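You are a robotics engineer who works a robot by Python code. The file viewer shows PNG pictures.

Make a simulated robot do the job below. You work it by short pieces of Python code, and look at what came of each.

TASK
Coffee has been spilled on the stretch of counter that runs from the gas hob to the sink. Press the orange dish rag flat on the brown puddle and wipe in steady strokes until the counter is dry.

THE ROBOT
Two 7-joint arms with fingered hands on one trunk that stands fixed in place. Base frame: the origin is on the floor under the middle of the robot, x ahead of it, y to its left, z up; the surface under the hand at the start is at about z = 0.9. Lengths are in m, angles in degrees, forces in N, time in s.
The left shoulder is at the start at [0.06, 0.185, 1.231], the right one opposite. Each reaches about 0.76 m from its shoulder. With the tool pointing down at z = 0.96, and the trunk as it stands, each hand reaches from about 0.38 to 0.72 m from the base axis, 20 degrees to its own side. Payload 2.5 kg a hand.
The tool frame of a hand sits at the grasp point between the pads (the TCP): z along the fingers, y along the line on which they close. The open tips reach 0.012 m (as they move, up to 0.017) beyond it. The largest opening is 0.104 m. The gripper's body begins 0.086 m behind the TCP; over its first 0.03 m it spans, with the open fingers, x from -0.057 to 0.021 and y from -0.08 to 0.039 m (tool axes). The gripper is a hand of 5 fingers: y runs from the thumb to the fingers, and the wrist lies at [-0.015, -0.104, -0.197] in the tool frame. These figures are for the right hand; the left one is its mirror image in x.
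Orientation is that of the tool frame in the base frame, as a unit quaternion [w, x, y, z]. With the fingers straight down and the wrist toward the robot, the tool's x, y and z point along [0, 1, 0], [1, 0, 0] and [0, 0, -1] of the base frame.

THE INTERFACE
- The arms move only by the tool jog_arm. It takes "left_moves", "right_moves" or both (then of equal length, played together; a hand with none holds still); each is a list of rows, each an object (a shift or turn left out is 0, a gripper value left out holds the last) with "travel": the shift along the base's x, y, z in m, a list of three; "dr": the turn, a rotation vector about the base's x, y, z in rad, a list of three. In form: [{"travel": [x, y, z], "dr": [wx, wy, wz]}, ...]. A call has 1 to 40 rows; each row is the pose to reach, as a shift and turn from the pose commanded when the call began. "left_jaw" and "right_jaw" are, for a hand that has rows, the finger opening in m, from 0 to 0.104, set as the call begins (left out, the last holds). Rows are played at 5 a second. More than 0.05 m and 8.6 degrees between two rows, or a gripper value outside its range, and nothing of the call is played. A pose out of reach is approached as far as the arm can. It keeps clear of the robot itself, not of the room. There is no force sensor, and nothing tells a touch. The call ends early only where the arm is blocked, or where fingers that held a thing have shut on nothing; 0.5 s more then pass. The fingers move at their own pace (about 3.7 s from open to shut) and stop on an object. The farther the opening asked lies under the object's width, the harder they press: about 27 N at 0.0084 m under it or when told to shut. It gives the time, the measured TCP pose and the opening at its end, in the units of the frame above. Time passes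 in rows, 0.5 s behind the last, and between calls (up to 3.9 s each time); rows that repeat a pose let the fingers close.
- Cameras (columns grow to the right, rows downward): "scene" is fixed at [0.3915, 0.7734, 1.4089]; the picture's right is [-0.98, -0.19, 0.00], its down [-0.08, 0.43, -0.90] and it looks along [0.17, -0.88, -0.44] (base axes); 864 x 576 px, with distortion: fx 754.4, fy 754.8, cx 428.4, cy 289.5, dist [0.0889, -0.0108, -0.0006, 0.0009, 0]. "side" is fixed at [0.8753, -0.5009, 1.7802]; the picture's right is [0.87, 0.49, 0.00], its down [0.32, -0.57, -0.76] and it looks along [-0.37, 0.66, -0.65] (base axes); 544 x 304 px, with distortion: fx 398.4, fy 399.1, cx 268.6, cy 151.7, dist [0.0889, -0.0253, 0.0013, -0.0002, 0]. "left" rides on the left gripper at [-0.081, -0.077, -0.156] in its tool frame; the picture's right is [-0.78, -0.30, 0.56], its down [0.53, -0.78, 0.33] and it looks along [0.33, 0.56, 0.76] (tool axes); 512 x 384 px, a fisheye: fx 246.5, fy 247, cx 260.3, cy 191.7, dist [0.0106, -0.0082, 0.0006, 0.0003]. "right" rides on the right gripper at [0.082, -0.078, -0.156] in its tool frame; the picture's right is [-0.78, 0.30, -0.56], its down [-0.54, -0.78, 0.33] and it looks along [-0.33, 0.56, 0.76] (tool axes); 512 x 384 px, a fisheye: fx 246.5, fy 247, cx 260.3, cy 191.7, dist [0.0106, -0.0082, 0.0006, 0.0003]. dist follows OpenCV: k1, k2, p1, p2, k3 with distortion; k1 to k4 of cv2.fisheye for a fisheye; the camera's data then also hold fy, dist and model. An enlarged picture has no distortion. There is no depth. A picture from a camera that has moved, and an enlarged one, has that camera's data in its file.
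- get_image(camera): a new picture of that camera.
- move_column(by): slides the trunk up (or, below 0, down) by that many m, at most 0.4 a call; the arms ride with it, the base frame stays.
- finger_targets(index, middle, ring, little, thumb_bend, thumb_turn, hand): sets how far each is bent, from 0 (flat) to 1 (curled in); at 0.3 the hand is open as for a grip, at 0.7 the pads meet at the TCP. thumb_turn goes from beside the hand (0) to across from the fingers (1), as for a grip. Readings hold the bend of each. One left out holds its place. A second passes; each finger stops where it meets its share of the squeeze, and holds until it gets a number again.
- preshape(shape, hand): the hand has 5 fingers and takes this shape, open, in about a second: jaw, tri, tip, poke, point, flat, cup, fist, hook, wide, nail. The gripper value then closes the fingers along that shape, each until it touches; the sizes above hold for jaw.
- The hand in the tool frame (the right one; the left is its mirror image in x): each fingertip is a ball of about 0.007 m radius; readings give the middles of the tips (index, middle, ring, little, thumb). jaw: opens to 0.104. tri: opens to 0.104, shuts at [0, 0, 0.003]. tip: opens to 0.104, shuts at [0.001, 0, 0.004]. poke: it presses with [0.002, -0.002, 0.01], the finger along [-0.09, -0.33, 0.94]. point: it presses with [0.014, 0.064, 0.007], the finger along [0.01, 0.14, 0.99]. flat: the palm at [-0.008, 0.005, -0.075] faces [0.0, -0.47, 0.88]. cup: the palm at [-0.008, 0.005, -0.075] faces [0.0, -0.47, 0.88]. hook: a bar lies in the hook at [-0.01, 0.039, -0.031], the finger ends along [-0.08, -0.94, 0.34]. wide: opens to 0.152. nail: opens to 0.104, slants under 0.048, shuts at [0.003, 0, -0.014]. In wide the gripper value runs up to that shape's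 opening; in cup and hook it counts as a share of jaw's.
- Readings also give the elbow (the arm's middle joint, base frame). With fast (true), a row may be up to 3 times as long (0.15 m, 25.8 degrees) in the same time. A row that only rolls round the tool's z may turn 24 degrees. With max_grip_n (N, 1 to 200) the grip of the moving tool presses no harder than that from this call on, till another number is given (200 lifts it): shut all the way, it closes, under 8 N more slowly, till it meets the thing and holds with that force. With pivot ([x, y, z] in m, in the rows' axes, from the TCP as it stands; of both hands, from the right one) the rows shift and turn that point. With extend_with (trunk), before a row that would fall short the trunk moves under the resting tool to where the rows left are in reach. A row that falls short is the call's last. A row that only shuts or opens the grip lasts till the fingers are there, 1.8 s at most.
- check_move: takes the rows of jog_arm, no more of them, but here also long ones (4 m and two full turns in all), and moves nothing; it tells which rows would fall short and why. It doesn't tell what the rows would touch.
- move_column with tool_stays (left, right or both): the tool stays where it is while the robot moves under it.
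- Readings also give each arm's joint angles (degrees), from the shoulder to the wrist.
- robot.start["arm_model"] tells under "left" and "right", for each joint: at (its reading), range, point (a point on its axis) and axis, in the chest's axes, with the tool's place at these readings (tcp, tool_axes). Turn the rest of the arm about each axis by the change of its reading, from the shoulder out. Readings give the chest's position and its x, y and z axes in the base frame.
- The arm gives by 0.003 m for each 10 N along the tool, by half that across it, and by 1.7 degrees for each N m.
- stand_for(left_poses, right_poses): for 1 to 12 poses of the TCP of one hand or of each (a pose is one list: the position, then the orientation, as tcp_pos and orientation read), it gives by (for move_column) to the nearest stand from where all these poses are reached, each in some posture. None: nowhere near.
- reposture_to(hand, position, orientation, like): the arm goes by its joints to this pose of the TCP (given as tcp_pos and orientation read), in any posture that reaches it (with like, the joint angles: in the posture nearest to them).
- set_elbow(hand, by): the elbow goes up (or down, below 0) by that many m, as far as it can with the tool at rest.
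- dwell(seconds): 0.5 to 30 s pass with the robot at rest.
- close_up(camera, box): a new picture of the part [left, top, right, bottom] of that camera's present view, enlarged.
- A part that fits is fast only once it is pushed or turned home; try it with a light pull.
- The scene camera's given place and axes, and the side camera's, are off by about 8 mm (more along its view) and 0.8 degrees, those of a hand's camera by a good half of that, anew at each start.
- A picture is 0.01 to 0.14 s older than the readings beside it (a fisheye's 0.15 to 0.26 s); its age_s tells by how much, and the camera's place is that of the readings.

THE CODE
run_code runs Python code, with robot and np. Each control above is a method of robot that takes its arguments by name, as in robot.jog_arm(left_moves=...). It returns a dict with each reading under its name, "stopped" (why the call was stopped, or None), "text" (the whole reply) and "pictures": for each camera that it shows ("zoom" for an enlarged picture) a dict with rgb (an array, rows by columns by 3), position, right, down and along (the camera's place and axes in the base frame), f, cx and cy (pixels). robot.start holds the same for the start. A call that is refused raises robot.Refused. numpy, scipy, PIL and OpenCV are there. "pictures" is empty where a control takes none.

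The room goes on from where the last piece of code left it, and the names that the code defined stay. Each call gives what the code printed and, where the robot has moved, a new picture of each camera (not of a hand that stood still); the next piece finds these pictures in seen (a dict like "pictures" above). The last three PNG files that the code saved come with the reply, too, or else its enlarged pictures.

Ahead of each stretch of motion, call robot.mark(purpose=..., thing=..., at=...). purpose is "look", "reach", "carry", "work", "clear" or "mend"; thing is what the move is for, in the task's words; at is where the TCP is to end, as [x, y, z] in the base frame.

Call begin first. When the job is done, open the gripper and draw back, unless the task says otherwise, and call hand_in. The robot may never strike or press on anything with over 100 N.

Request:
begin()

```text
The code runs in /workdir/runs/start0.
time_s: 0.0
left_tcp_pos: [0.4188, 0.352, 1.1725]
left_orientation: [0.001, 0.708, 0.706, 0.0]
left_gripper_width: 0.1036
left_shape: jaw
left_bend: [0.3, 0.3, 0.3, 0.3, 0.3, 0.97]
left_fingertips: [[-0.0057, 0.0581, 0.0032], [0.0112, 0.0584, 0.004], [0.0283, 0.0601, 0.0005], [0.0428, 0.0572, -0.0187], [0.0003, -0.059, 0.0014]]
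left_joint angles: [49.0, 69.2, -6.3, 108.4, 72.3, -102.1, 19.9]
left_elbow: [0.1459, 0.4373, 1.183]
right_tcp_pos: [0.531, -0.0309, 1.1787]
right_orientation: [0.0, 0.707, 0.707, 0.0]
right_gripper_width: 0.1039
right_shape: jaw
right_bend: [0.3, 0.3, 0.3, 0.3, 0.3, 0.97]
right_fingertips: [[0.0056, 0.0591, 0.0032], [-0.0113, 0.0591, 0.0037], [-0.0278, 0.0591, 0.0002], [-0.0431, 0.0569, -0.019], [-0.0007, -0.0592, 0.0026]]
right_joint angles: [102.0, 21.2, -76.6, 85.3, -113.4, 91.6, -119.0]
right_elbow: [0.31, -0.2648, 1.2902]
trunk travel left (down, up): [-0.626, 0.314]
chest position: [-0.0005, 0.0007, 1.2314]
chest axes: [[1.0, 0.0004, 0.0], [-0.0004, 1.0, 0.0], [0.0, 0.0, 1.0]]
at 0 s; pictures: scene, right, left, side
```

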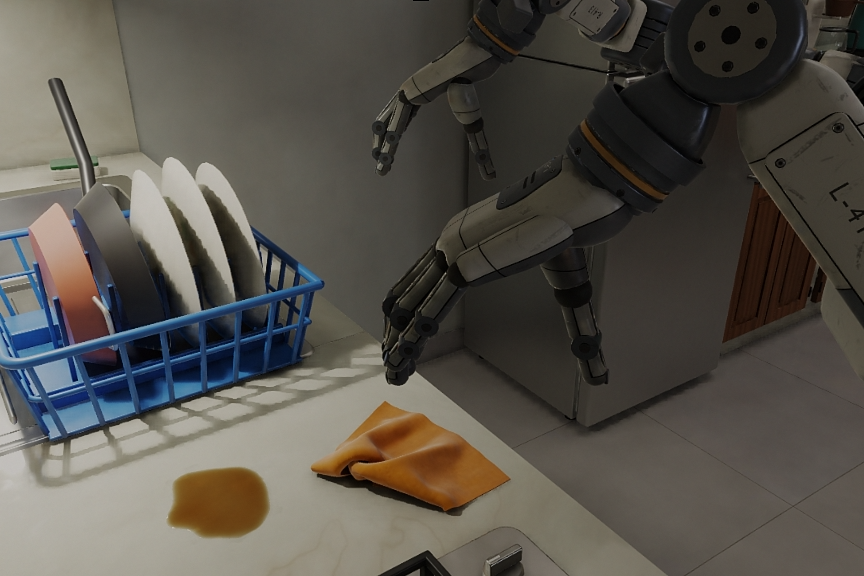

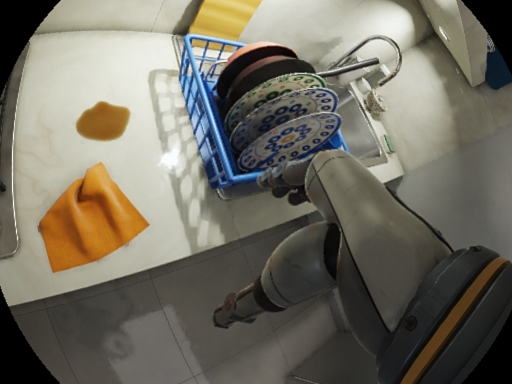

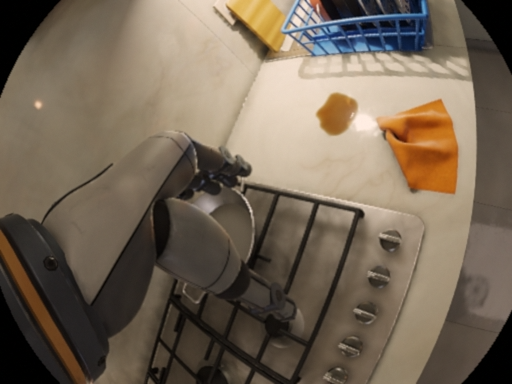

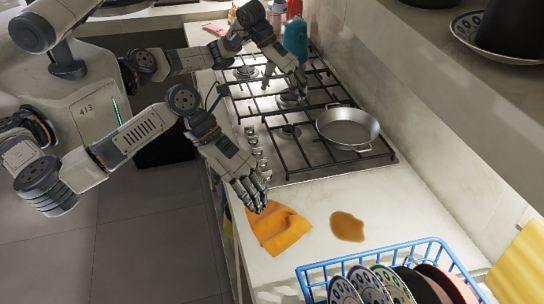

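```python
import cv2
from PIL import Image
S=robot.start
print(S.keys())
for k,p in S['pictures'].items():
    print(k,{a:(np.round(b,4).tolist() if not isinstance(b,str) else b) for a,b in p.items() if a!='rgb'})
print(S['arm_model'])
a=robot.close_up(camera='scene',box=[140,340,540,576])
b=robot.close_up(camera='side',box=[220,170,400,290])
print(a['pictures'].keys())
```

```text
dict_keys(['stopped', 'text', 'time_s', 'left_tcp_pos', 'left_orientation', 'left_gripper_width', 'left_shape', 'left_bend', 'left_fingertips', 'left_joint angles', 'left_elbow', 'right_tcp_pos', 'right_orientation', 'right_gripper_width', 'right_shape', 'right_bend', 'right_fingertips', 'right_joint angles', 'right_elbow', 'trunk travel left (down, up)', 'chest position', 'chest axes', 'pictures', 'arm_model'])
scene {'position': [0.3915, 0.7734, 1.4089], 'right': [-0.9823, -0.1874, 0.0], 'down': [-0.0821, 0.4305, -0.8989], 'along': [0.1685, -0.8829, -0.4383], 'f': 754.4, 'cx': 428.4, 'cy': 289.5, 'fy': 754.8, 'dist': [0.0889, -0.0108, -0.0006, 0.0009, 0.0], 'model': 'radial', 'age_s': 0.023}
right {'position': [0.4536, 0.0517, 1.3313], 'right': [0.2951, -0.7759, 0.5575], 'down': [-0.7769, -0.5345, -0.3328], 'along': [0.5562, -0.335, -0.7606], 'f': 246.5, 'cx': 260.3, 'cy': 191.7, 'fy': 247.0, 'dist': [0.0106, -0.0082, 0.0006, 0.0003], 'model': 'fisheye', 'age_s': 0.225}
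left {'position': [0.3412, 0.2718, 1.3278], 'right': [-0.2954, -0.7755, -0.558], 'down': [-0.7768, 0.535, -0.3322], 'along': [0.5562, 0.3354, -0.7604], 'f': 246.5, 'cx': 260.3, 'cy': 191.7, 'fy': 247.0, 'dist': [0.0106, -0.0082, 0.0006, 0.0003], 'model': 'fisheye', 'age_s': 0.213}
side {'position': [0.8753, -0.5009, 1.7802], 'right': [0.8692, 0.4945, 0.0], 'down': [0.3236, -0.5689, -0.7561], 'along': [-0.3739, 0.6572, -0.6545], 'f': 398.4, 'cx': 268.6, 'cy': 151.7, 'fy': 399.1, 'dist': [0.0889, -0.0253, 0.0013, -0.0002, 0.0], 'model': 'radial', 'age_s': 0.028}
{'left': {'at': [49.02, 69.18, -6.35, 108.42, 72.34, -102.14, 19.91], 'range': [[-66.0, 170.0], [-23.0, 147.0], [-147.0, 147.0], [2.0, 144.0], [-164.0, 164.0], [-115.0, 115.0], [-172.0, 172.0]], 'point': [[0.06, 0.1262, 0.0], [0.06, 0.185, 0.0], [0.0817, 0.2607, -0.0189], [0.147, 0.4366, -0.0493], [0.2073, 0.4264, 0.0106], [0.3147, 0.3676, 0.1381], [0.3478, 0.3676, 0.0942]], 'axis': [[0.0, -1.0, 0.0], [0.6558, 0.0, 0.755], [-0.2683, -0.9347, 0.2331], [0.6288, -0.3532, -0.6927], [-0.6076, 0.3326, -0.7212], [-0.2716, -0.9404, -0.2049], [-0.6019, -0.0002, 0.7986]], 'slides': [False, False, False, False, False, False, False], 'tcp': [0.4192, 0.3526, -0.0591], 'tool_axes': [[-0.0004, 1.0, 0.0], [1.0, 0.0004, 0.0], [0.0, 0.0, -1.0]]}, 'right': {'at': [102.04, 21.19, -76.63, 85.25, -113.41, 91.62, -119.03], 'range': [[-66.0, 170.0], [-23.0, 147.0], [-147.0, 147.0], [2.0, 144.0], [-164.0, 164.0], [-115.0, 115.0], [-172.0, 172.0]], 'point': [[0.06, -0.1262, 0.0], [0.06, -0.185, 0.0], [0.1339, -0.2143, 0.0158], [0.3121, -0.2645, 0.0585], [0.3606, -0.2004, 0.0881], [0.426, -0.0459, 0.1437], [0.4592, -0.0459, 0.0998]], 'axis': [[0.0, -1.0, 0.0], [0.2086, 0.0, -0.978], [0.9119, -0.3615, 0.1945], [-0.2847, -0.2156, 0.9341], [0.3702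, 0.8741, 0.3146], [-0.6984, 0.4851, -0.5262], [0.6018, 0.0001, -0.7986]], 'slides': [False, False, False, False, False, False, False], 'tcp': [0.5305, -0.0309, -0.0536], 'tool_axes': [[-0.0002, 1.0, 0.0], [1.0, 0.0002, 0.0], [0.0, 0.0, -1.0]]}}
dict_keys(['zoom'])
at 0 s; pictures: 002_zoom.png, 003_zoom.png
```

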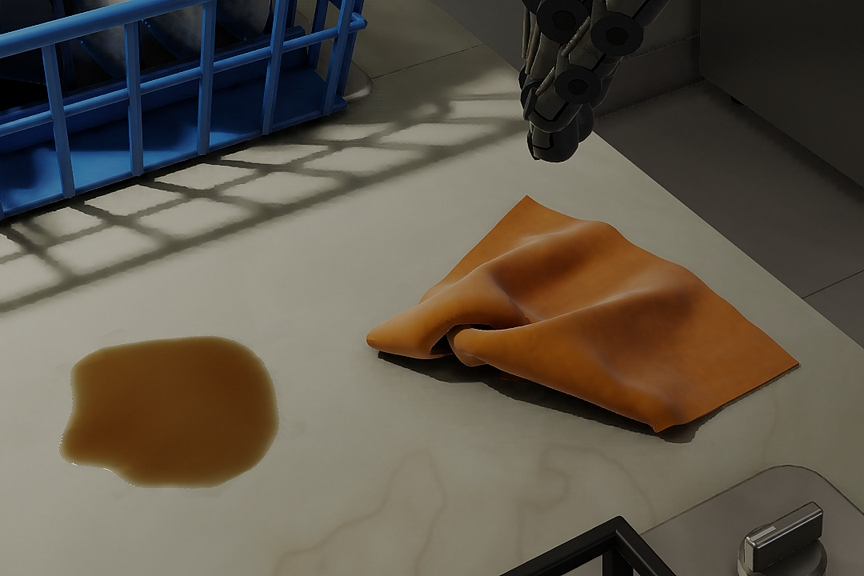

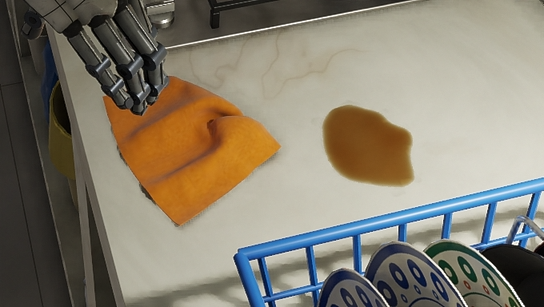

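```python
def proj(p,P):
    P=np.atleast_2d(np.array(P,float)); R=np.array([p['right'],p['down'],p['along']],float)
    c=(P-np.array(p['position']))@R.T
    x=c[:,0]/c[:,2]; y=c[:,1]/c[:,2]
    d=p.get('dist'); m=p.get('model')
    if m=='fisheye':
        r=np.hypot(c[:,0],c[:,1]); th=np.arctan2(r,c[:,2])
        td=th*(1+d[0]*th**2+d[1]*th**4+d[2]*th**6+d[3]*th**8)
        x=c[:,0]/np.maximum(r,1e-9)*td; y=c[:,1]/np.maximum(r,1e-9)*td
    elif d is not None and len(d):
        r2=x*x+y*y; k=1+d[0]*r2+d[1]*r2*r2+d[4]*r2**3
        x,y=x*k+2*d[2]*x*y+d[3]*(r2+2*x*x), y*k+d[2]*(r2+2*y*y)+2*d[3]*x*y
    return np.c_[p['f']*x+p['cx'],p.get('fy',p['f'])*y+p['cy']]
def ray(p,uv):
    K=np.array([[p['f'],0,p['cx']],[0,p.get('fy',p['f']),p['cy']],[0,0,1.]])
    u=np.array(uv,float).reshape(-1,1,2); d=p.get('dist')
    if p.get('model')=='fisheye': n=cv2.fisheye.undistortPoints(u,K,np.array(d,float))
    else: n=cv2.undistortPoints(u,K,np.array(d if d is not None and len(d) else [0,0,0,0,0],float))
    n=n.reshape(-1,2); R=np.array([p['right'],p['down'],p['along']],float)
    v=np.c_[n,np.ones(len(n))]@R
    return v/np.linalg.norm(v,axis=1)[:,None]
def onz(p,uv,z=0.9):
    v=ray(p,uv); o=np.array(p['position']); return o+v*((z-o[2])/v[:,2])[:,None]
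def tri(obs):
    A=np.zeros((3,3)); b=np.zeros(3); L=[]
    for p,uv in obs:
        v=ray(p,uv)[0]; o=np.array(p['position']); M=np.eye(3)-np.outer(v,v); A+=M; b+=M@o; L.append((M,o))
    X=np.linalg.solve(A,b); return X,[round(float(np.linalg.norm(M@(X-o))),4) for M,o in L]
def top(p,z=0.9,x0=0.25,x1=0.85,y0=-0.2,y1=0.4,s=1000,grid=True):
    H=int((x1-x0)*s); W=int((y1-y0)*s)
    xs=x1-np.arange(H)/s; ys=y1-np.arange(W)/s
    X,Y=np.meshgrid(xs,ys,indexing='ij')
    uv=proj(p,np.c_[X.ravel(),Y.ravel(),np.full(X.size,z)]).astype(np.float32)
    im=cv2.remap(np.ascontiguousarray(p['rgb']),uv[:,0].reshape(H,W),uv[:,1].reshape(H,W),cv2.INTER_CUBIC)
    if grid:
        for x in np.arange(np.ceil(x0*20)/20,x1,0.05):
            r=int(round((x1-x)*s)); cv2.line(im,(0,r),(W,r),(0,255,255),1); cv2.putText(im,'%.2f'%x,(2,r-2),0,0.4,(255,0,0),1)
        for y in np.arange(np.ceil(y0*20)/20,y1,0.05):
            c=int(round((y1-y)*s)); cv2.line(im,(c,0),(c,H),(0,255,255),1); cv2.putText(im,'%.2f'%y,(c+2,12),0,0.4,(255,0,0),1)
    return im
P0=S['pictures']
im=np.vstack([np.hstack([top(P0['scene']),top(P0['side'])]),np.hstack([top(P0['left']),top(P0['right'])])])
Image.fromarray(im).save('top.png')
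zl=robot.close_up(camera='left',box=[300,70,480,205])['pictures']['zoom']
zr=robot.close_up(camera='right',box=[10,90,250,280])['pictures']['zoom']
zs=a['pictures']['zoom']; zd=b['pictures']['zoom']
Image.fromarray(zl['rgb']).resize((1024,768),Image.LANCZOS).save('zl.png');Image.fromarray(zr['rgb']).resize((zr['rgb'].shape[1]*2,zr['rgb'].shape[0]*2),Image.LANCZOS).save('zr.png')
print(zl['rgb'].shape,zr['rgb'].shape)
```

```text
(512, 512, 3) (512, 512, 3)
at 0 s; pictures: top.png, zl.png, zr.png
```

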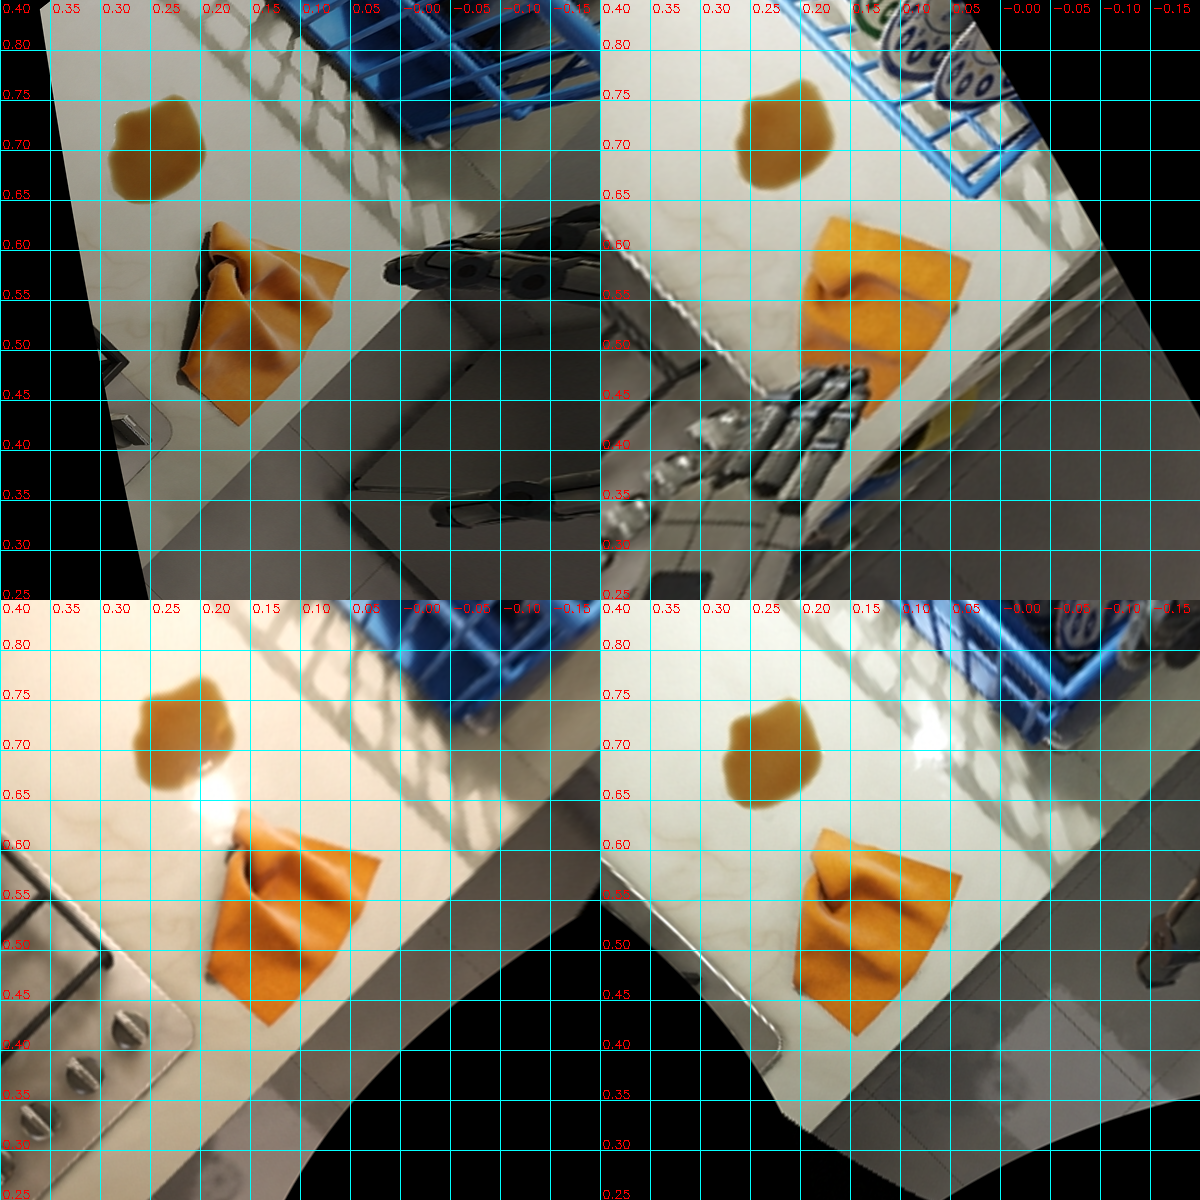

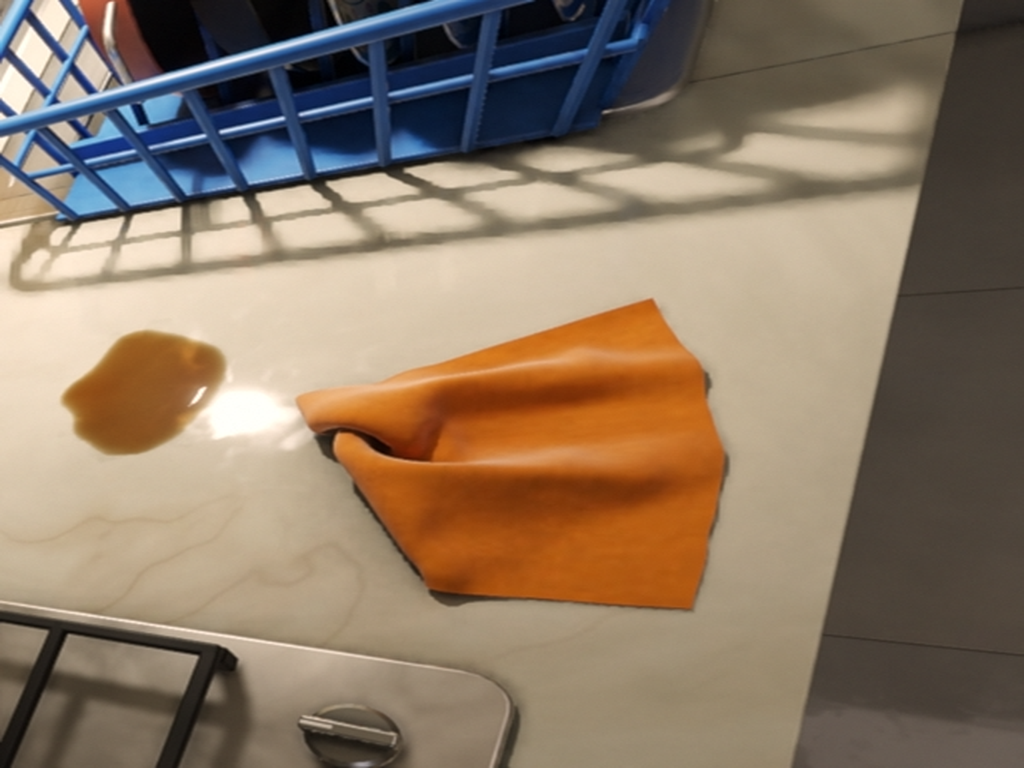

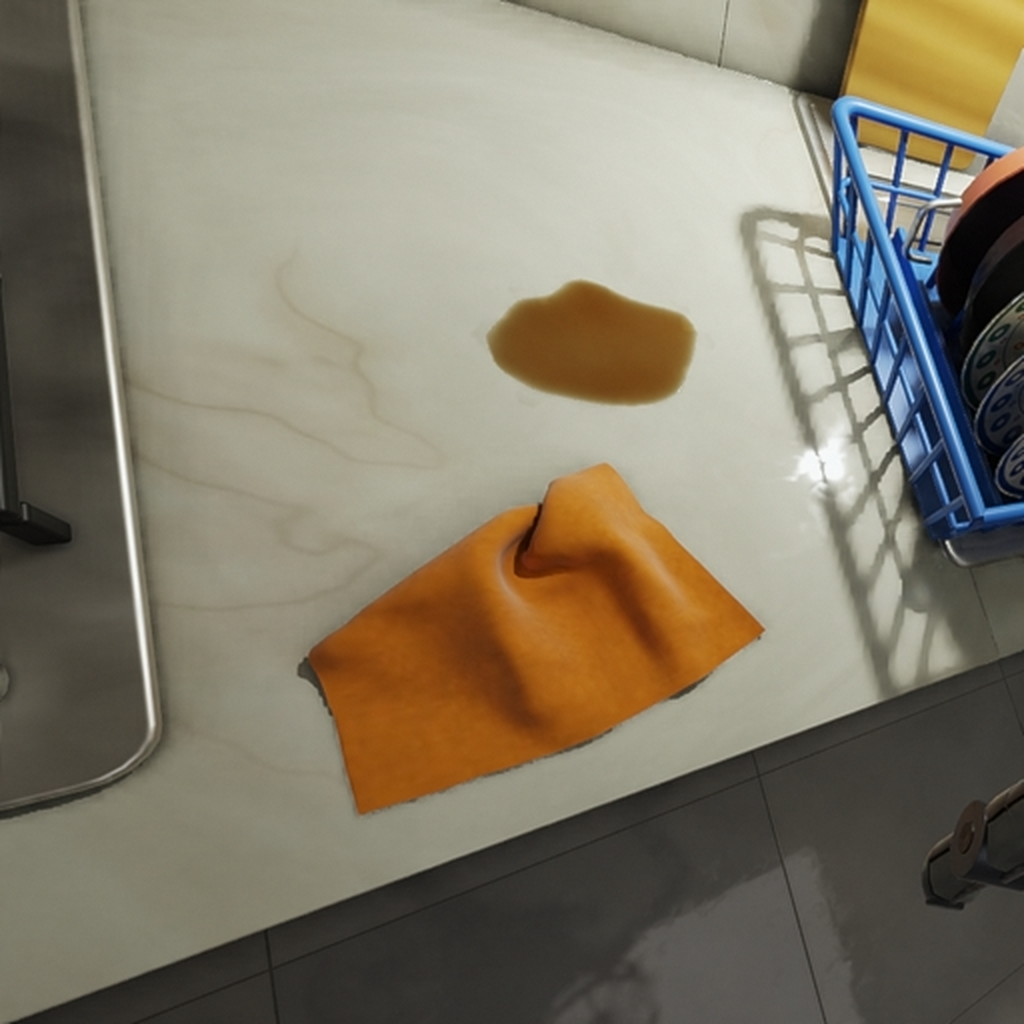

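```python
pts={'A':[(zs,(527,195)),(zl,(653/2,298/1.5)),(zr,(765/2,630/2)),(zd,(177,225))],
'B':[(zs,(799,363)),(zl,(693/2,609/1.5)),(zr,(361/2,813/2))],
'C':[(zs,(657,432)),(zl,(430/2,589/1.5)),(zr,(308/2,656/2))],
'D':[(zs,(367,340)),(zl,(296/2,398/1.5)),(zr,(606/2,463/2)),(zd,(281,146))]}
for k,o in pts.items():
    print(k,tri(o), tri(o[1:3]))
def pud(p,seed):
    hsv=cv2.cvtColor(np.ascontiguousarray(p['rgb']),cv2.COLOR_RGB2HSV)
    m=(hsv[...,1]>105).astype(np.uint8)
    n,l=cv2.connectedComponents(m); mm=(l==l[int(seed[1]),int(seed[0])]).astype(np.uint8)
    c=max(cv2.findContours(mm,cv2.RETR_EXTERNAL,cv2.CHAIN_APPROX_NONE)[0],key=len)[:,0,:]
    return c
cs=[pud(zs,(170,410)),pud(zl,(70,262)),pud(zr,(295,172)),pud(zd,(368,145))]
obs=[]
for p,c in zip([zs,zl,zr,zd],cs):
    W=onz(p,c,0.9); M=cv2.moments((W[:,:2]*1000).astype(np.float32)); ce=np.array([M['m10']/M['m00']/1000,M['m01']/M['m00']/1000,0.9])
    print(ce,M['m00'],W.min(0),W.max(0)); obs.append((p,proj(p,ce)[0]))
print(tri(obs),tri(obs[1:3]))
print({k:v for k,v in zs.items() if k!='rgb'})
```

```text
A (array([0.58342827, 0.03094788, 0.89470991]), [0.0079, 0.0142, 0.0095, 0.0019]) (array([0.56585006, 0.03889284, 0.93602172]), [0.0021, 0.0021])
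B (array([0.41995993, 0.13890671, 0.89068659]), [0.0088, 0.0112, 0.009]) (array([0.41633226, 0.13797069, 0.92357964]), [0.0006, 0.0006])
C (array([0.47586386, 0.20276255, 0.89385501]), [0.01, 0.0111, 0.0127]) (array([0.46666736, 0.19722553, 0.92868973]), [0.0041, 0.0041])
D (array([0.6314202 , 0.1710966 , 0.89714775]), [0.0061, 0.0133, 0.0098, 0.0033]) (array([0.61183424, 0.16760541, 0.9339669 ]), [0.0035, 0.0035])
[0.69866325 0.24444227 0.9       ] 7580.252821441274 [0.64683143 0.19550835 0.9       ] [0.75475352 0.29189011 0.9       ]
[0.71420988 0.21815157 0.9       ] 8082.3010240769945 [0.65869266 0.16598284 0.9       ] [0.77184629 0.26724582 0.9       ]
[0.69428599 0.22844648 0.9       ] 7623.244843907654 [0.64218811 0.17911165 0.9       ] [0.75067098 0.27605309 0.9       ]
[0.71438808 0.21623425 0.9       ] 7668.018869066145 [0.66204607 0.1669058  0.9       ] [0.77081825 0.26396429 0.9       ]
(array([0.70930766, 0.22657655, 0.88983433]), [0.0055, 0.0136, 0.0109, 0.0034]) (array([0.68357779, 0.22000421, 0.92830863]), [0.005, 0.005])
{'position': array([0.3915, 0.7734, 1.4089]), 'right': array([-0.9823, -0.1874,  0.    ]), 'down': array([-0.0821,  0.4305, -0.8989]), 'along': array([ 0.1685, -0.8829, -0.4383]), 'f': 1644.7, 'cx': 621.3, 'cy': -46.7, 'age_s': 0.023}
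at 0 s; pictures: none, as the robot has not moved
```

```python
from scipy.spatial.transform import Rotation as Rot
def q2R(q): return Rot.from_quat([q[1],q[2],q[3],q[0]]).as_matrix()
def R2q(R):
    q=Rot.from_matrix(R).as_quat(); return [float(q[3]),float(q[0]),float(q[1]),float(q[2])]
Rdown=np.array([[0,1,0],[1,0,0],[0,0,-1.]])
def Rflat(yaw,tilt): return Rot.from_euler('z',yaw,degrees=True).as_matrix()@Rot.from_euler('y',-(28.1-tilt),degrees=True).as_matrix()@Rdown
tipT=np.array([0.011,0.105,-0.02])
R=Rflat(10,11)
print(R@np.array([0,-.47,.88]),R@np.array([0,.88,.47]), R@(np.array([0.015,-0.104,-0.197])-tipT), R@(np.array([-0.081,-0.077,-0.156])-tipT), R@(np.array([0.015,-0.08,-0.11])-tipT))
poses=[list(np.array(t)-R@tipT)+R2q(R) for t in [(0.57,0.14,0.91),(0.57,0.14,0.99),(0.80,0.19,0.91),(0.80,0.28,0.91),(0.62,0.28,0.91)]]
poses=[[float(x) for x in p] for p in poses]
print(robot.stand_for(left_poses=poses)['text'])
p0=np.array(S['left_tcp_pos']); R0=q2R(S['left_orientation'])
dr=Rot.from_matrix(R@R0.T).as_rotvec()
rows=[{'travel':(np.array(poses[i][:3])-p0).tolist(),'dr':dr.tolist()} for i in [1,0,2,3,4]]
print(robot.check_move(left_moves=rows)['text'])
c1=robot.close_up(camera='scene',box=[340,140,700,400])['pictures']['zoom']
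c2=robot.close_up(camera='scene',box=[340,60,540,200])['pictures']['zoom']
c3=robot.close_up(camera='side',box=[130,0,400,230])['pictures']['zoom']
for nm,p in [('c1',c1),('c2',c2),('c3',c3)]:
    sc=2 if nm=='c3' else 1
    im=cv2.resize(np.ascontiguousarray(p['rgb']),None,fx=sc,fy=sc,interpolation=cv2.INTER_CUBIC)
    im=(255*(im/255.)**0.6).astype(np.uint8)
    for h in ['left','right']:
        T=np.array(S[h+'_tcp_pos'])+np.array(S[h+'_fingertips'])@q2R(S[h+'_orientation']).T
        for uv in proj(p,T): cv2.circle(im,(int(uv[0]*sc),int(uv[1]*sc)),3,(255,0,0),-1)
    Image.fromarray(im).save(nm+'.png')
```

```text
[-0.18757361 -0.03307429 -0.97929681] [ 0.96441909  0.17005311 -0.19046723] [-0.24867497 -0.0397864   0.10772094] [-0.19471789 -0.12775327  0.07647251] [-0.20089157 -0.0313609   0.03162391]
by: -0.2
left hand would fall short: row 3, 4 (row 3: the arm is stretched; short by 0.005 m and 0.0 degrees; another posture of the arm reaches the last pose; with extend_with the robot looks for a place from which the rows are in reach)
left fingertips at the last pose, as now bent (base frame): [[0.586, 0.257, 0.874], [0.584, 0.274, 0.873], [0.581, 0.291, 0.877], [0.57, 0.304, 0.895], [0.474, 0.244, 0.841]]
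at 0 s; pictures: scene, side, c1.png, c2.png, c3.png
```

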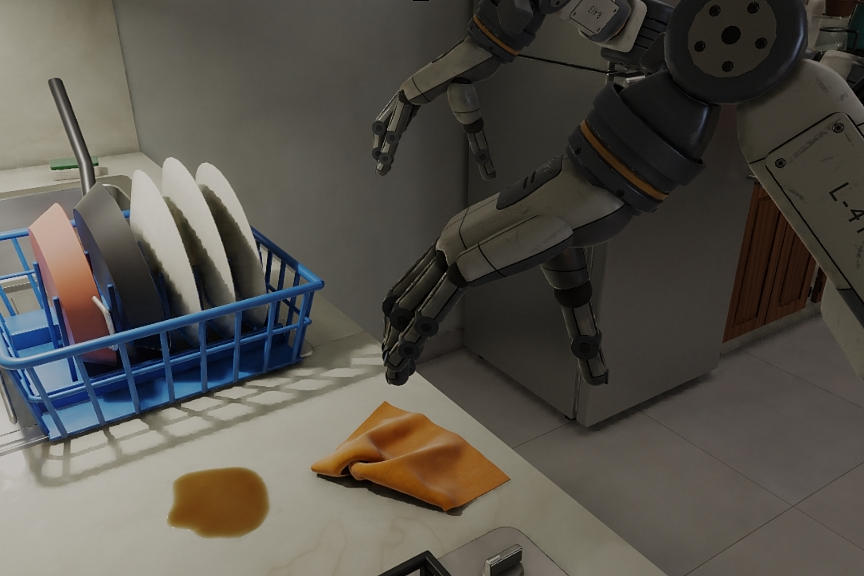

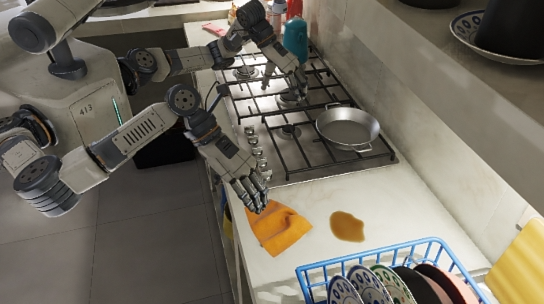

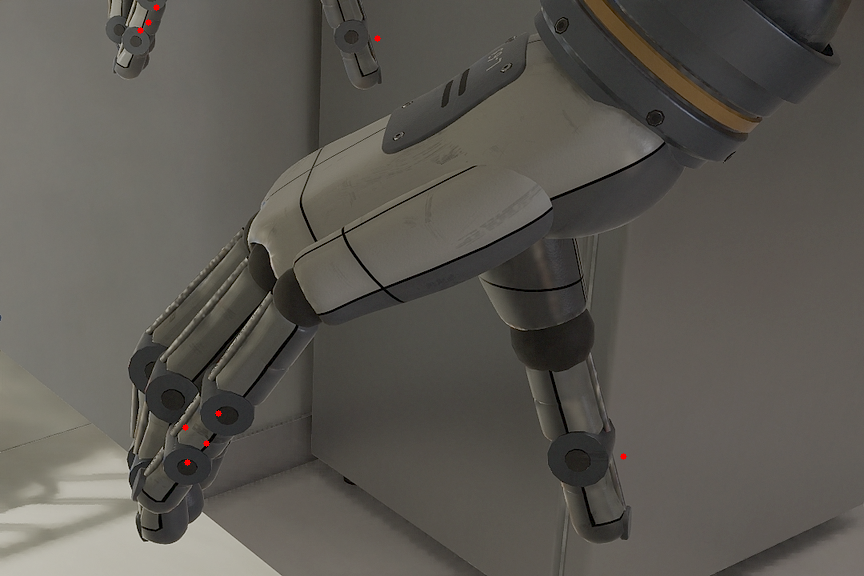

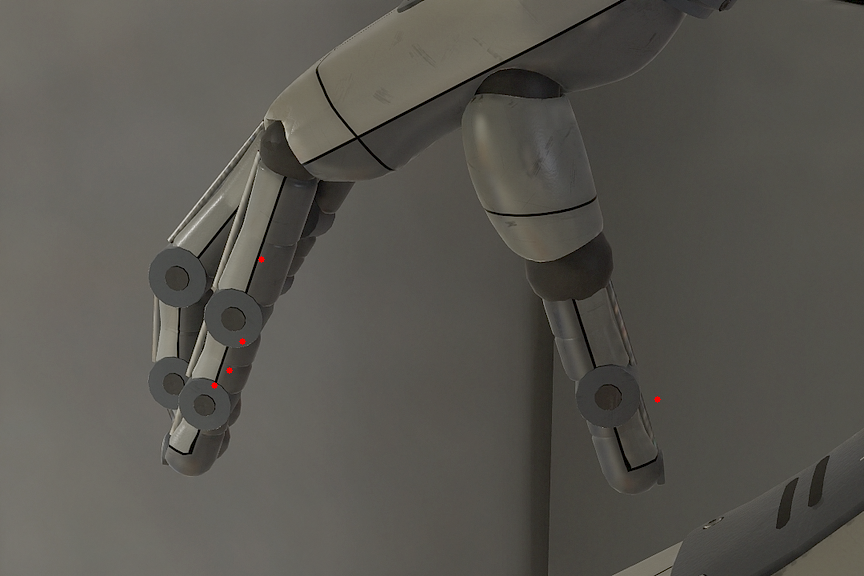

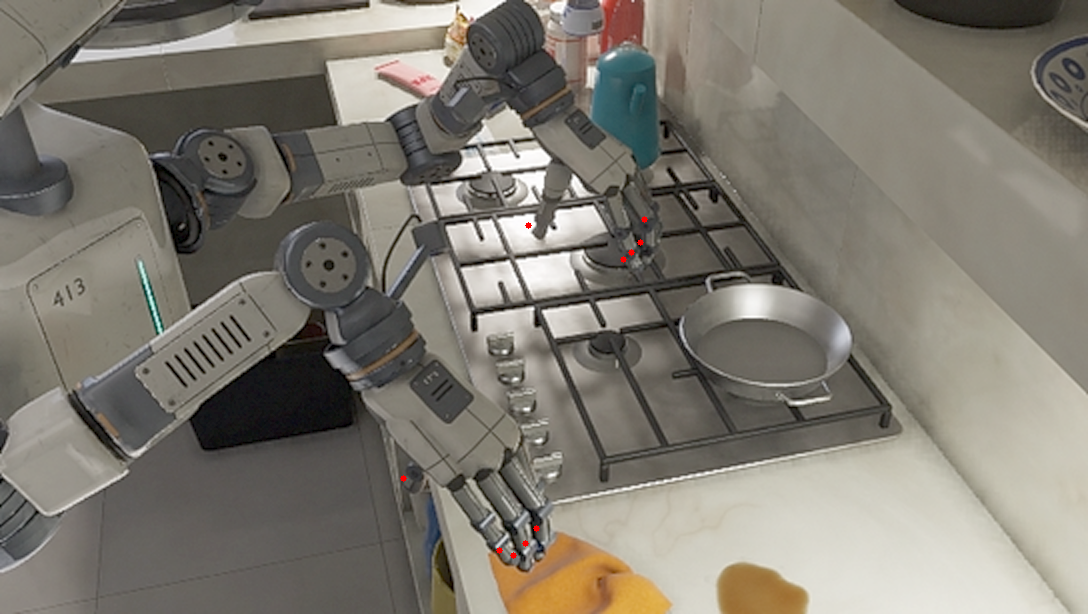

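```python
from scipy.optimize import least_squares
def tips(r,h): return np.array(r[h+'_tcp_pos'])+np.array(r[h+'_fingertips'])@q2R(r[h+'_orientation']).T
def corr(p,e):
    R=np.array([p['right'],p['down'],p['along']],float)
    q=dict(p); q['position']=np.array(p['position'])+e[:3]@R
    R2=Rot.from_rotvec(e[3:]).as_matrix()@R; q['right'],q['down'],q['along']=R2
    return q
TL=tips(S,'left');TR=tips(S,'right')
known=[('scene',c1,(599,518),TL[4]),('scene',c1,(160,487),TL[3]),('scene',c2,(631,464),TR[4]),('scene',c2,(190,450),TR[0]),
('side',c3,(539/2,232/2),TL[4]),('side',c3,(635/2,265/2),TL[0]),('side',c3,(411/2,484/2),TR[4]),('side',c3,(526/2,564/2),TR[1]),('side',c3,(510/2,559/2),TR[2])]
nm={id(zs):'scene',id(zl):'left',id(zr):'right',id(zd):'side'}
tracks={k:[(nm[id(p)],p,uv) for p,uv in o] for k,o in pts.items()}
tracks['P']=[(nm[id(p)],p,uv) for p,uv in obs]
cams=['scene','side','left','right']
def BA(tracks,known):
    keys=list(tracks)
    x0=np.r_[np.zeros(24),np.concatenate([tri([(p,uv) for _,p,uv in tracks[k]])[0] for k in keys])]
    def res(x):
        E={c:x[6*i:6*i+6] for i,c in enumerate(cams)}; r=[]
        for c in cams:
            s=1 if c in('scene','side') else 0.6
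            r+=list(E[c][:3]/(np.array([.008,.008,.012])*s))+list(E[c][3:]/(np.radians(.8)*s))
        def e(c,p,uv,X,sg):
            q=corr(p,E[c]); d=np.linalg.norm(X-q['position'])
            return list((proj(q,X)[0]-np.array(uv))/p['f']*d/sg)
        for c,p,uv,X in known: r+=e(c,p,uv,X,0.0015)
        for i,k in enumerate(keys):
            for c,p,uv in tracks[k]: r+=e(c,p,uv,x[24+3*i:27+3*i],0.003 if k in 'CD' else 0.001)
        return np.array(r)
    s=least_squares(res,x0,x_scale=0.01); C=np.linalg.inv(s.jac.T@s.jac); sd=np.sqrt(np.diag(C))
    E={c:s.x[6*i:6*i+6] for i,c in enumerate(cams)}
    for c in cams: print(c,np.round(E[c][:3]*1000,1),np.round(np.degrees(E[c][3:]),2))
    for i,k in enumerate(keys): print(k,np.round(s.x[24+3*i:27+3*i],4),np.round(sd[24+3*i:27+3*i],4))
    print('cost',s.cost,'max',np.abs(s.fun).max())
    return E
E=BA(tracks,known)
```

```text
scene [  7.4 -15.4  -1.1] [-0.11  0.07 -0.11]
side [10.1 -4.  10.3] [-0.2   0.96  0.75]
left [1.  2.8 9.8] [ 0.25 -0.13 -0.07]
right [ 5.4 -2.7  0.6] [-0.19 -0.32 -0.11]
A [0.5798 0.0328 0.9074] [0.0018 0.002  0.0022]
B [0.4202 0.1387 0.9027] [0.0019 0.0021 0.0023]
C [0.4731 0.2014 0.9071] [0.0022 0.0024 0.0033]
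D [0.6258 0.1698 0.9109] [0.0023 0.0023 0.0031]
P [0.7015 0.2243 0.9042] [0.0021 0.0021 0.0025]
cost 36.57782163706724 max 4.852592974626906
at 0 s; pictures: none, as the robot has not moved
```

```python
robot.mark(purpose='reach',thing='orange dish rag',at=[0.47,0.11,0.87])
r=robot.preshape(shape='flat',hand='left'); print(r['text'])
r=robot.move_column(by=-0.08); print(r['text'])
```

```text
time_s: 0.9
left_tcp_pos: [0.419, 0.3518, 1.1725]
left_orientation: [0.001, 0.707, 0.707, 0.0]
left_gripper_width: 0.0
left_shape: flat
left_bend: [0.02, 0.01, 0.02, 0.04, 0.33, 0.17]
left_fingertips: [[-0.0111, 0.0918, -0.0195], [0.0113, 0.1026, -0.016], [0.0323, 0.0949, -0.0211], [0.0539, 0.0724, -0.0328], [-0.0481, 0.0523, -0.0446]]
left_joint angles: [49.0, 69.2, -6.4, 108.4, 72.3, -102.2, 19.9]
left_elbow: [0.1459, 0.4373, 1.183]
right_tcp_pos: [0.5311, -0.031, 1.1787]
right_orientation: [0.0, 0.707, 0.707, 0.0]
right_gripper_width: 0.1039
right_shape: jaw
right_bend: [0.3, 0.3, 0.3, 0.3, 0.3, 0.97]
right_fingertips: [[0.0056, 0.0591, 0.0032], [-0.0113, 0.0591, 0.0037], [-0.0278, 0.0591, 0.0002], [-0.0431, 0.0569, -0.019], [-0.0007, -0.0592, 0.0026]]
right_joint angles: [102.0, 21.2, -76.6, 85.2, -113.4, 91.6, -119.0]
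right_elbow: [0.31, -0.2648, 1.2902]
trunk travel left (down, up): [-0.626, 0.314]
chest position: [-0.0005, 0.0007, 1.2314]
chest axes: [[1.0, 0.0, 0.0], [0.0, 1.0, 0.0], [0.0, 0.0, 1.0]]
time_s: 2.4
left_tcp_pos: [0.418, 0.3518, 1.0927]
left_orientation: [0.001, 0.708, 0.706, 0.0]
left_gripper_width: 0.0
left_shape: flat
left_bend: [0.02, 0.01, 0.0, 0.01, 0.7, 0.0]
left_fingertips: [[-0.0103, 0.0931, -0.0197], [0.0106, 0.1056, -0.0196], [0.0327, 0.0981, -0.0242], [0.0549, 0.0743, -0.0361], [-0.0398, 0.0559, -0.0465]]
left_joint angles: [49.5, 69.1, -6.7, 108.3, 72.4, -102.3, 19.9]
left_elbow: [0.1467, 0.4358, 1.1038]
right_tcp_pos: [0.5297, -0.0308, 1.0992]
right_orientation: [0.0, 0.706, 0.708, 0.0]
right_gripper_width: 0.1039
right_shape: jaw
right_bend: [0.3, 0.3, 0.3, 0.3, 0.3, 0.97]
right_fingertips: [[0.0056, 0.0591, 0.0032], [-0.0113, 0.0591, 0.0037], [-0.0278, 0.0591, 0.0002], [-0.0431, 0.0569, -0.019], [-0.0007, -0.0592, 0.0026]]
right_joint angles: [102.3, 21.2, -76.6, 85.1, -113.2, 91.6, -119.1]
right_elbow: [0.3125, -0.2622, 1.209]
trunk travel left (down, up): [-0.546, 0.394]
chest position: [-0.0005, -0.0009, 1.1504]
chest axes: [[1.0, 0.0, 0.0001], [0.0, 1.0, 0.0], [-0.0001, 0.0, 1.0]]
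at 2 s; pictures: scene, right, left, side
```

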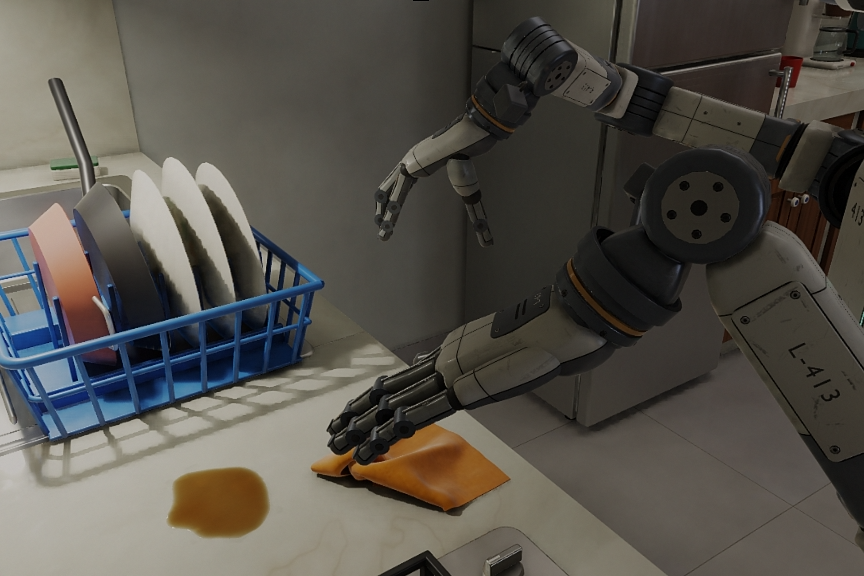

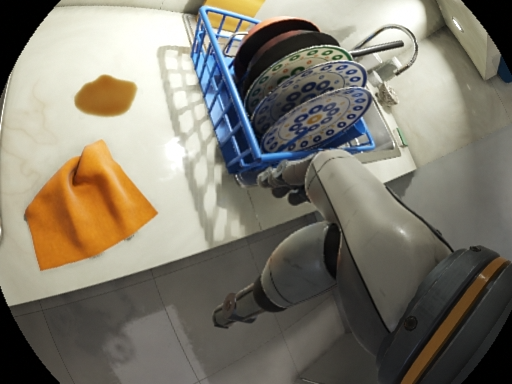

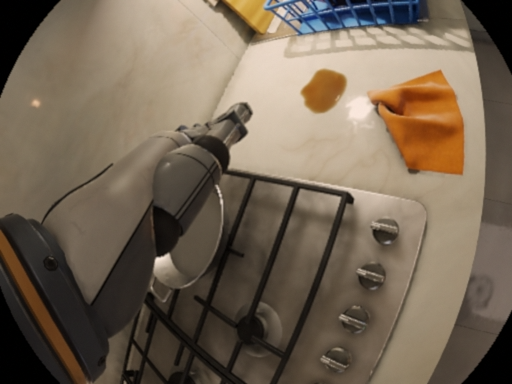

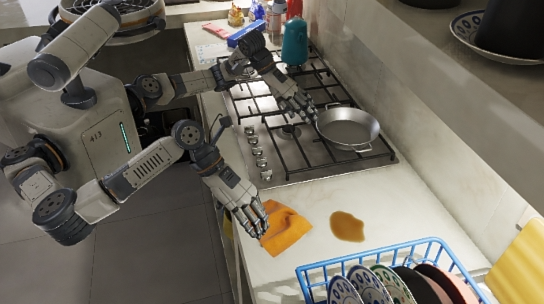

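```python
r1=r
zl2=robot.close_up(camera='left',box=[295,40,475,190])['pictures']['zoom']
zr2=robot.close_up(camera='right',box=[15,65,185,280])['pictures']['zoom']
for n_,p in [('zl2',zl2),('zr2',zr2)]: Image.fromarray(p['rgb']).resize((1024,1024),Image.LANCZOS).save(n_+'.png')
def Rflat(yaw,tilt,roll=0):
    return (Rot.from_euler('z',yaw,degrees=True)*Rot.from_euler('x',-roll,degrees=True)*Rot.from_euler('y',-(28.1-tilt),degrees=True)).as_matrix()@Rdown
FT=np.array(r['left_fingertips'])
R=Rflat(10,8,7.5)
tipT=FT[:4].mean(0)
print(np.round((FT-tipT)@R.T,4))
for n_,v in [('wrist',[0.015,-0.104,-0.197]),('cam',[-0.081,-0.077,-0.156]),('ring',[0.015,-0.08,-0.11]),('palm',[0.008,0.005,-0.075])]: print(n_,np.round(R@(np.array(v)-tipT),4))
AM=S['arm_model']['left']
def fk(q,chest):
    T=np.eye(4); P=[]
    for i in range(7):
        a=np.array(AM['axis'][i]); p=np.array(AM['point'][i]); Ri=Rot.from_rotvec(a*np.radians(q[i]-AM['at'][i])).as_matrix()
        P.append(T[:3,:3]@p+T[:3,3]+chest)
        Ti=np.eye(4); Ti[:3,:3]=Ri; Ti[:3,3]=p-Ri@p; T=T@Ti
    return T[:3,:3]@np.array(AM['tcp'])+T[:3,3]+chest, T[:3,:3]@np.array(AM['tool_axes']).T, np.array(P)
def ik(q,p,R,chest):
    q=np.array(q,float)
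    for it in range(12):
        p1,R1,_=fk(q,chest); e=np.r_[p-p1,Rot.from_matrix(R@R1.T).as_rotvec()]
        J=np.zeros((6,7))
        for i in range(7):
            d=q.copy(); d[i]+=0.01; p2,R2,_=fk(d,chest); J[:,i]=np.r_[p2-p1,Rot.from_matrix(R2@R1.T).as_rotvec()]/0.01
        q+=np.linalg.pinv(J)@e
        if np.linalg.norm(e)<1e-5: break
    return q
ch=np.array(r['chest position']); q=r['left_joint angles']; p0=np.array(r['left_tcp_pos']); R0=q2R(r['left_orientation'])
dr=Rot.from_matrix(R@R0.T).as_rotvec(); pa=p0; first=True
for t in [(0.565,0.145,0.98),(0.565,0.145,0.912),(0.78,0.23,0.912),(0.62,0.28,0.912)]:
    pb=np.array(t)-R@tipT
    for s in np.linspace(0,1,15):
        q=ik(q,pa+(pb-pa)*s,Rot.from_rotvec(dr*(s if first else 1)).as_matrix()@R0,ch)
    print(t,np.round(q),np.round(fk(q,ch)[2][[3,5]],3).tolist()); pa=pb; first=False
c=robot.check_move(left_moves=[{'travel':(np.array([0.565,0.145,0.98])-R@tipT-p0).tolist(),'dr':dr.tolist()}]); print(c['text'],c.keys())
```

```text
[[ 0.0077 -0.0318 -0.0005]
 [ 0.0156 -0.0088  0.0009]
 [ 0.0033  0.0115 -0.0002]
 [-0.0266  0.029  -0.0002]
 [-0.031  -0.0666  0.0156]]
wrist [-0.2412 -0.0371  0.0941]
cam [-0.1851 -0.1277  0.0777]
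ring [-0.1879 -0.0374  0.0213]
palm [-0.0961 -0.0288  0.0186]
(0.565, 0.145, 0.98) [ 35.  32. -46. 124.   1. -89.  65.] [[0.207, 0.314, 0.964], [0.323, 0.108, 1.074]]
(0.565, 0.145, 0.912) [ 27.  33. -50. 117.  -7. -78.  71.] [[0.179, 0.317, 0.947], [0.323, 0.108, 1.006]]
(0.78, 0.23, 0.912) [ 58.  19. -48.  48.  16. -39.  48.] [[0.286, 0.258, 1.022], [0.538, 0.193, 1.006]]
(0.62, 0.28, 0.912) [ 29.  51. -40. 105.  12. -54.  64.] [[0.16, 0.385, 0.999], [0.378, 0.243, 1.006]]
every row is in reach
left fingertips at the last pose, as now bent (base frame): [[0.574, 0.114, 0.979], [0.582, 0.137, 0.981], [0.57, 0.157, 0.979], [0.54, 0.175, 0.979], [0.535, 0.079, 0.996]] dict_keys(['stopped', 'text', 'every row is in reach', 'left fingertips at the last pose, as now bent (base frame)', 'pictures'])
at 2 s; pictures: scene, side, zl2.png, zr2.png
```

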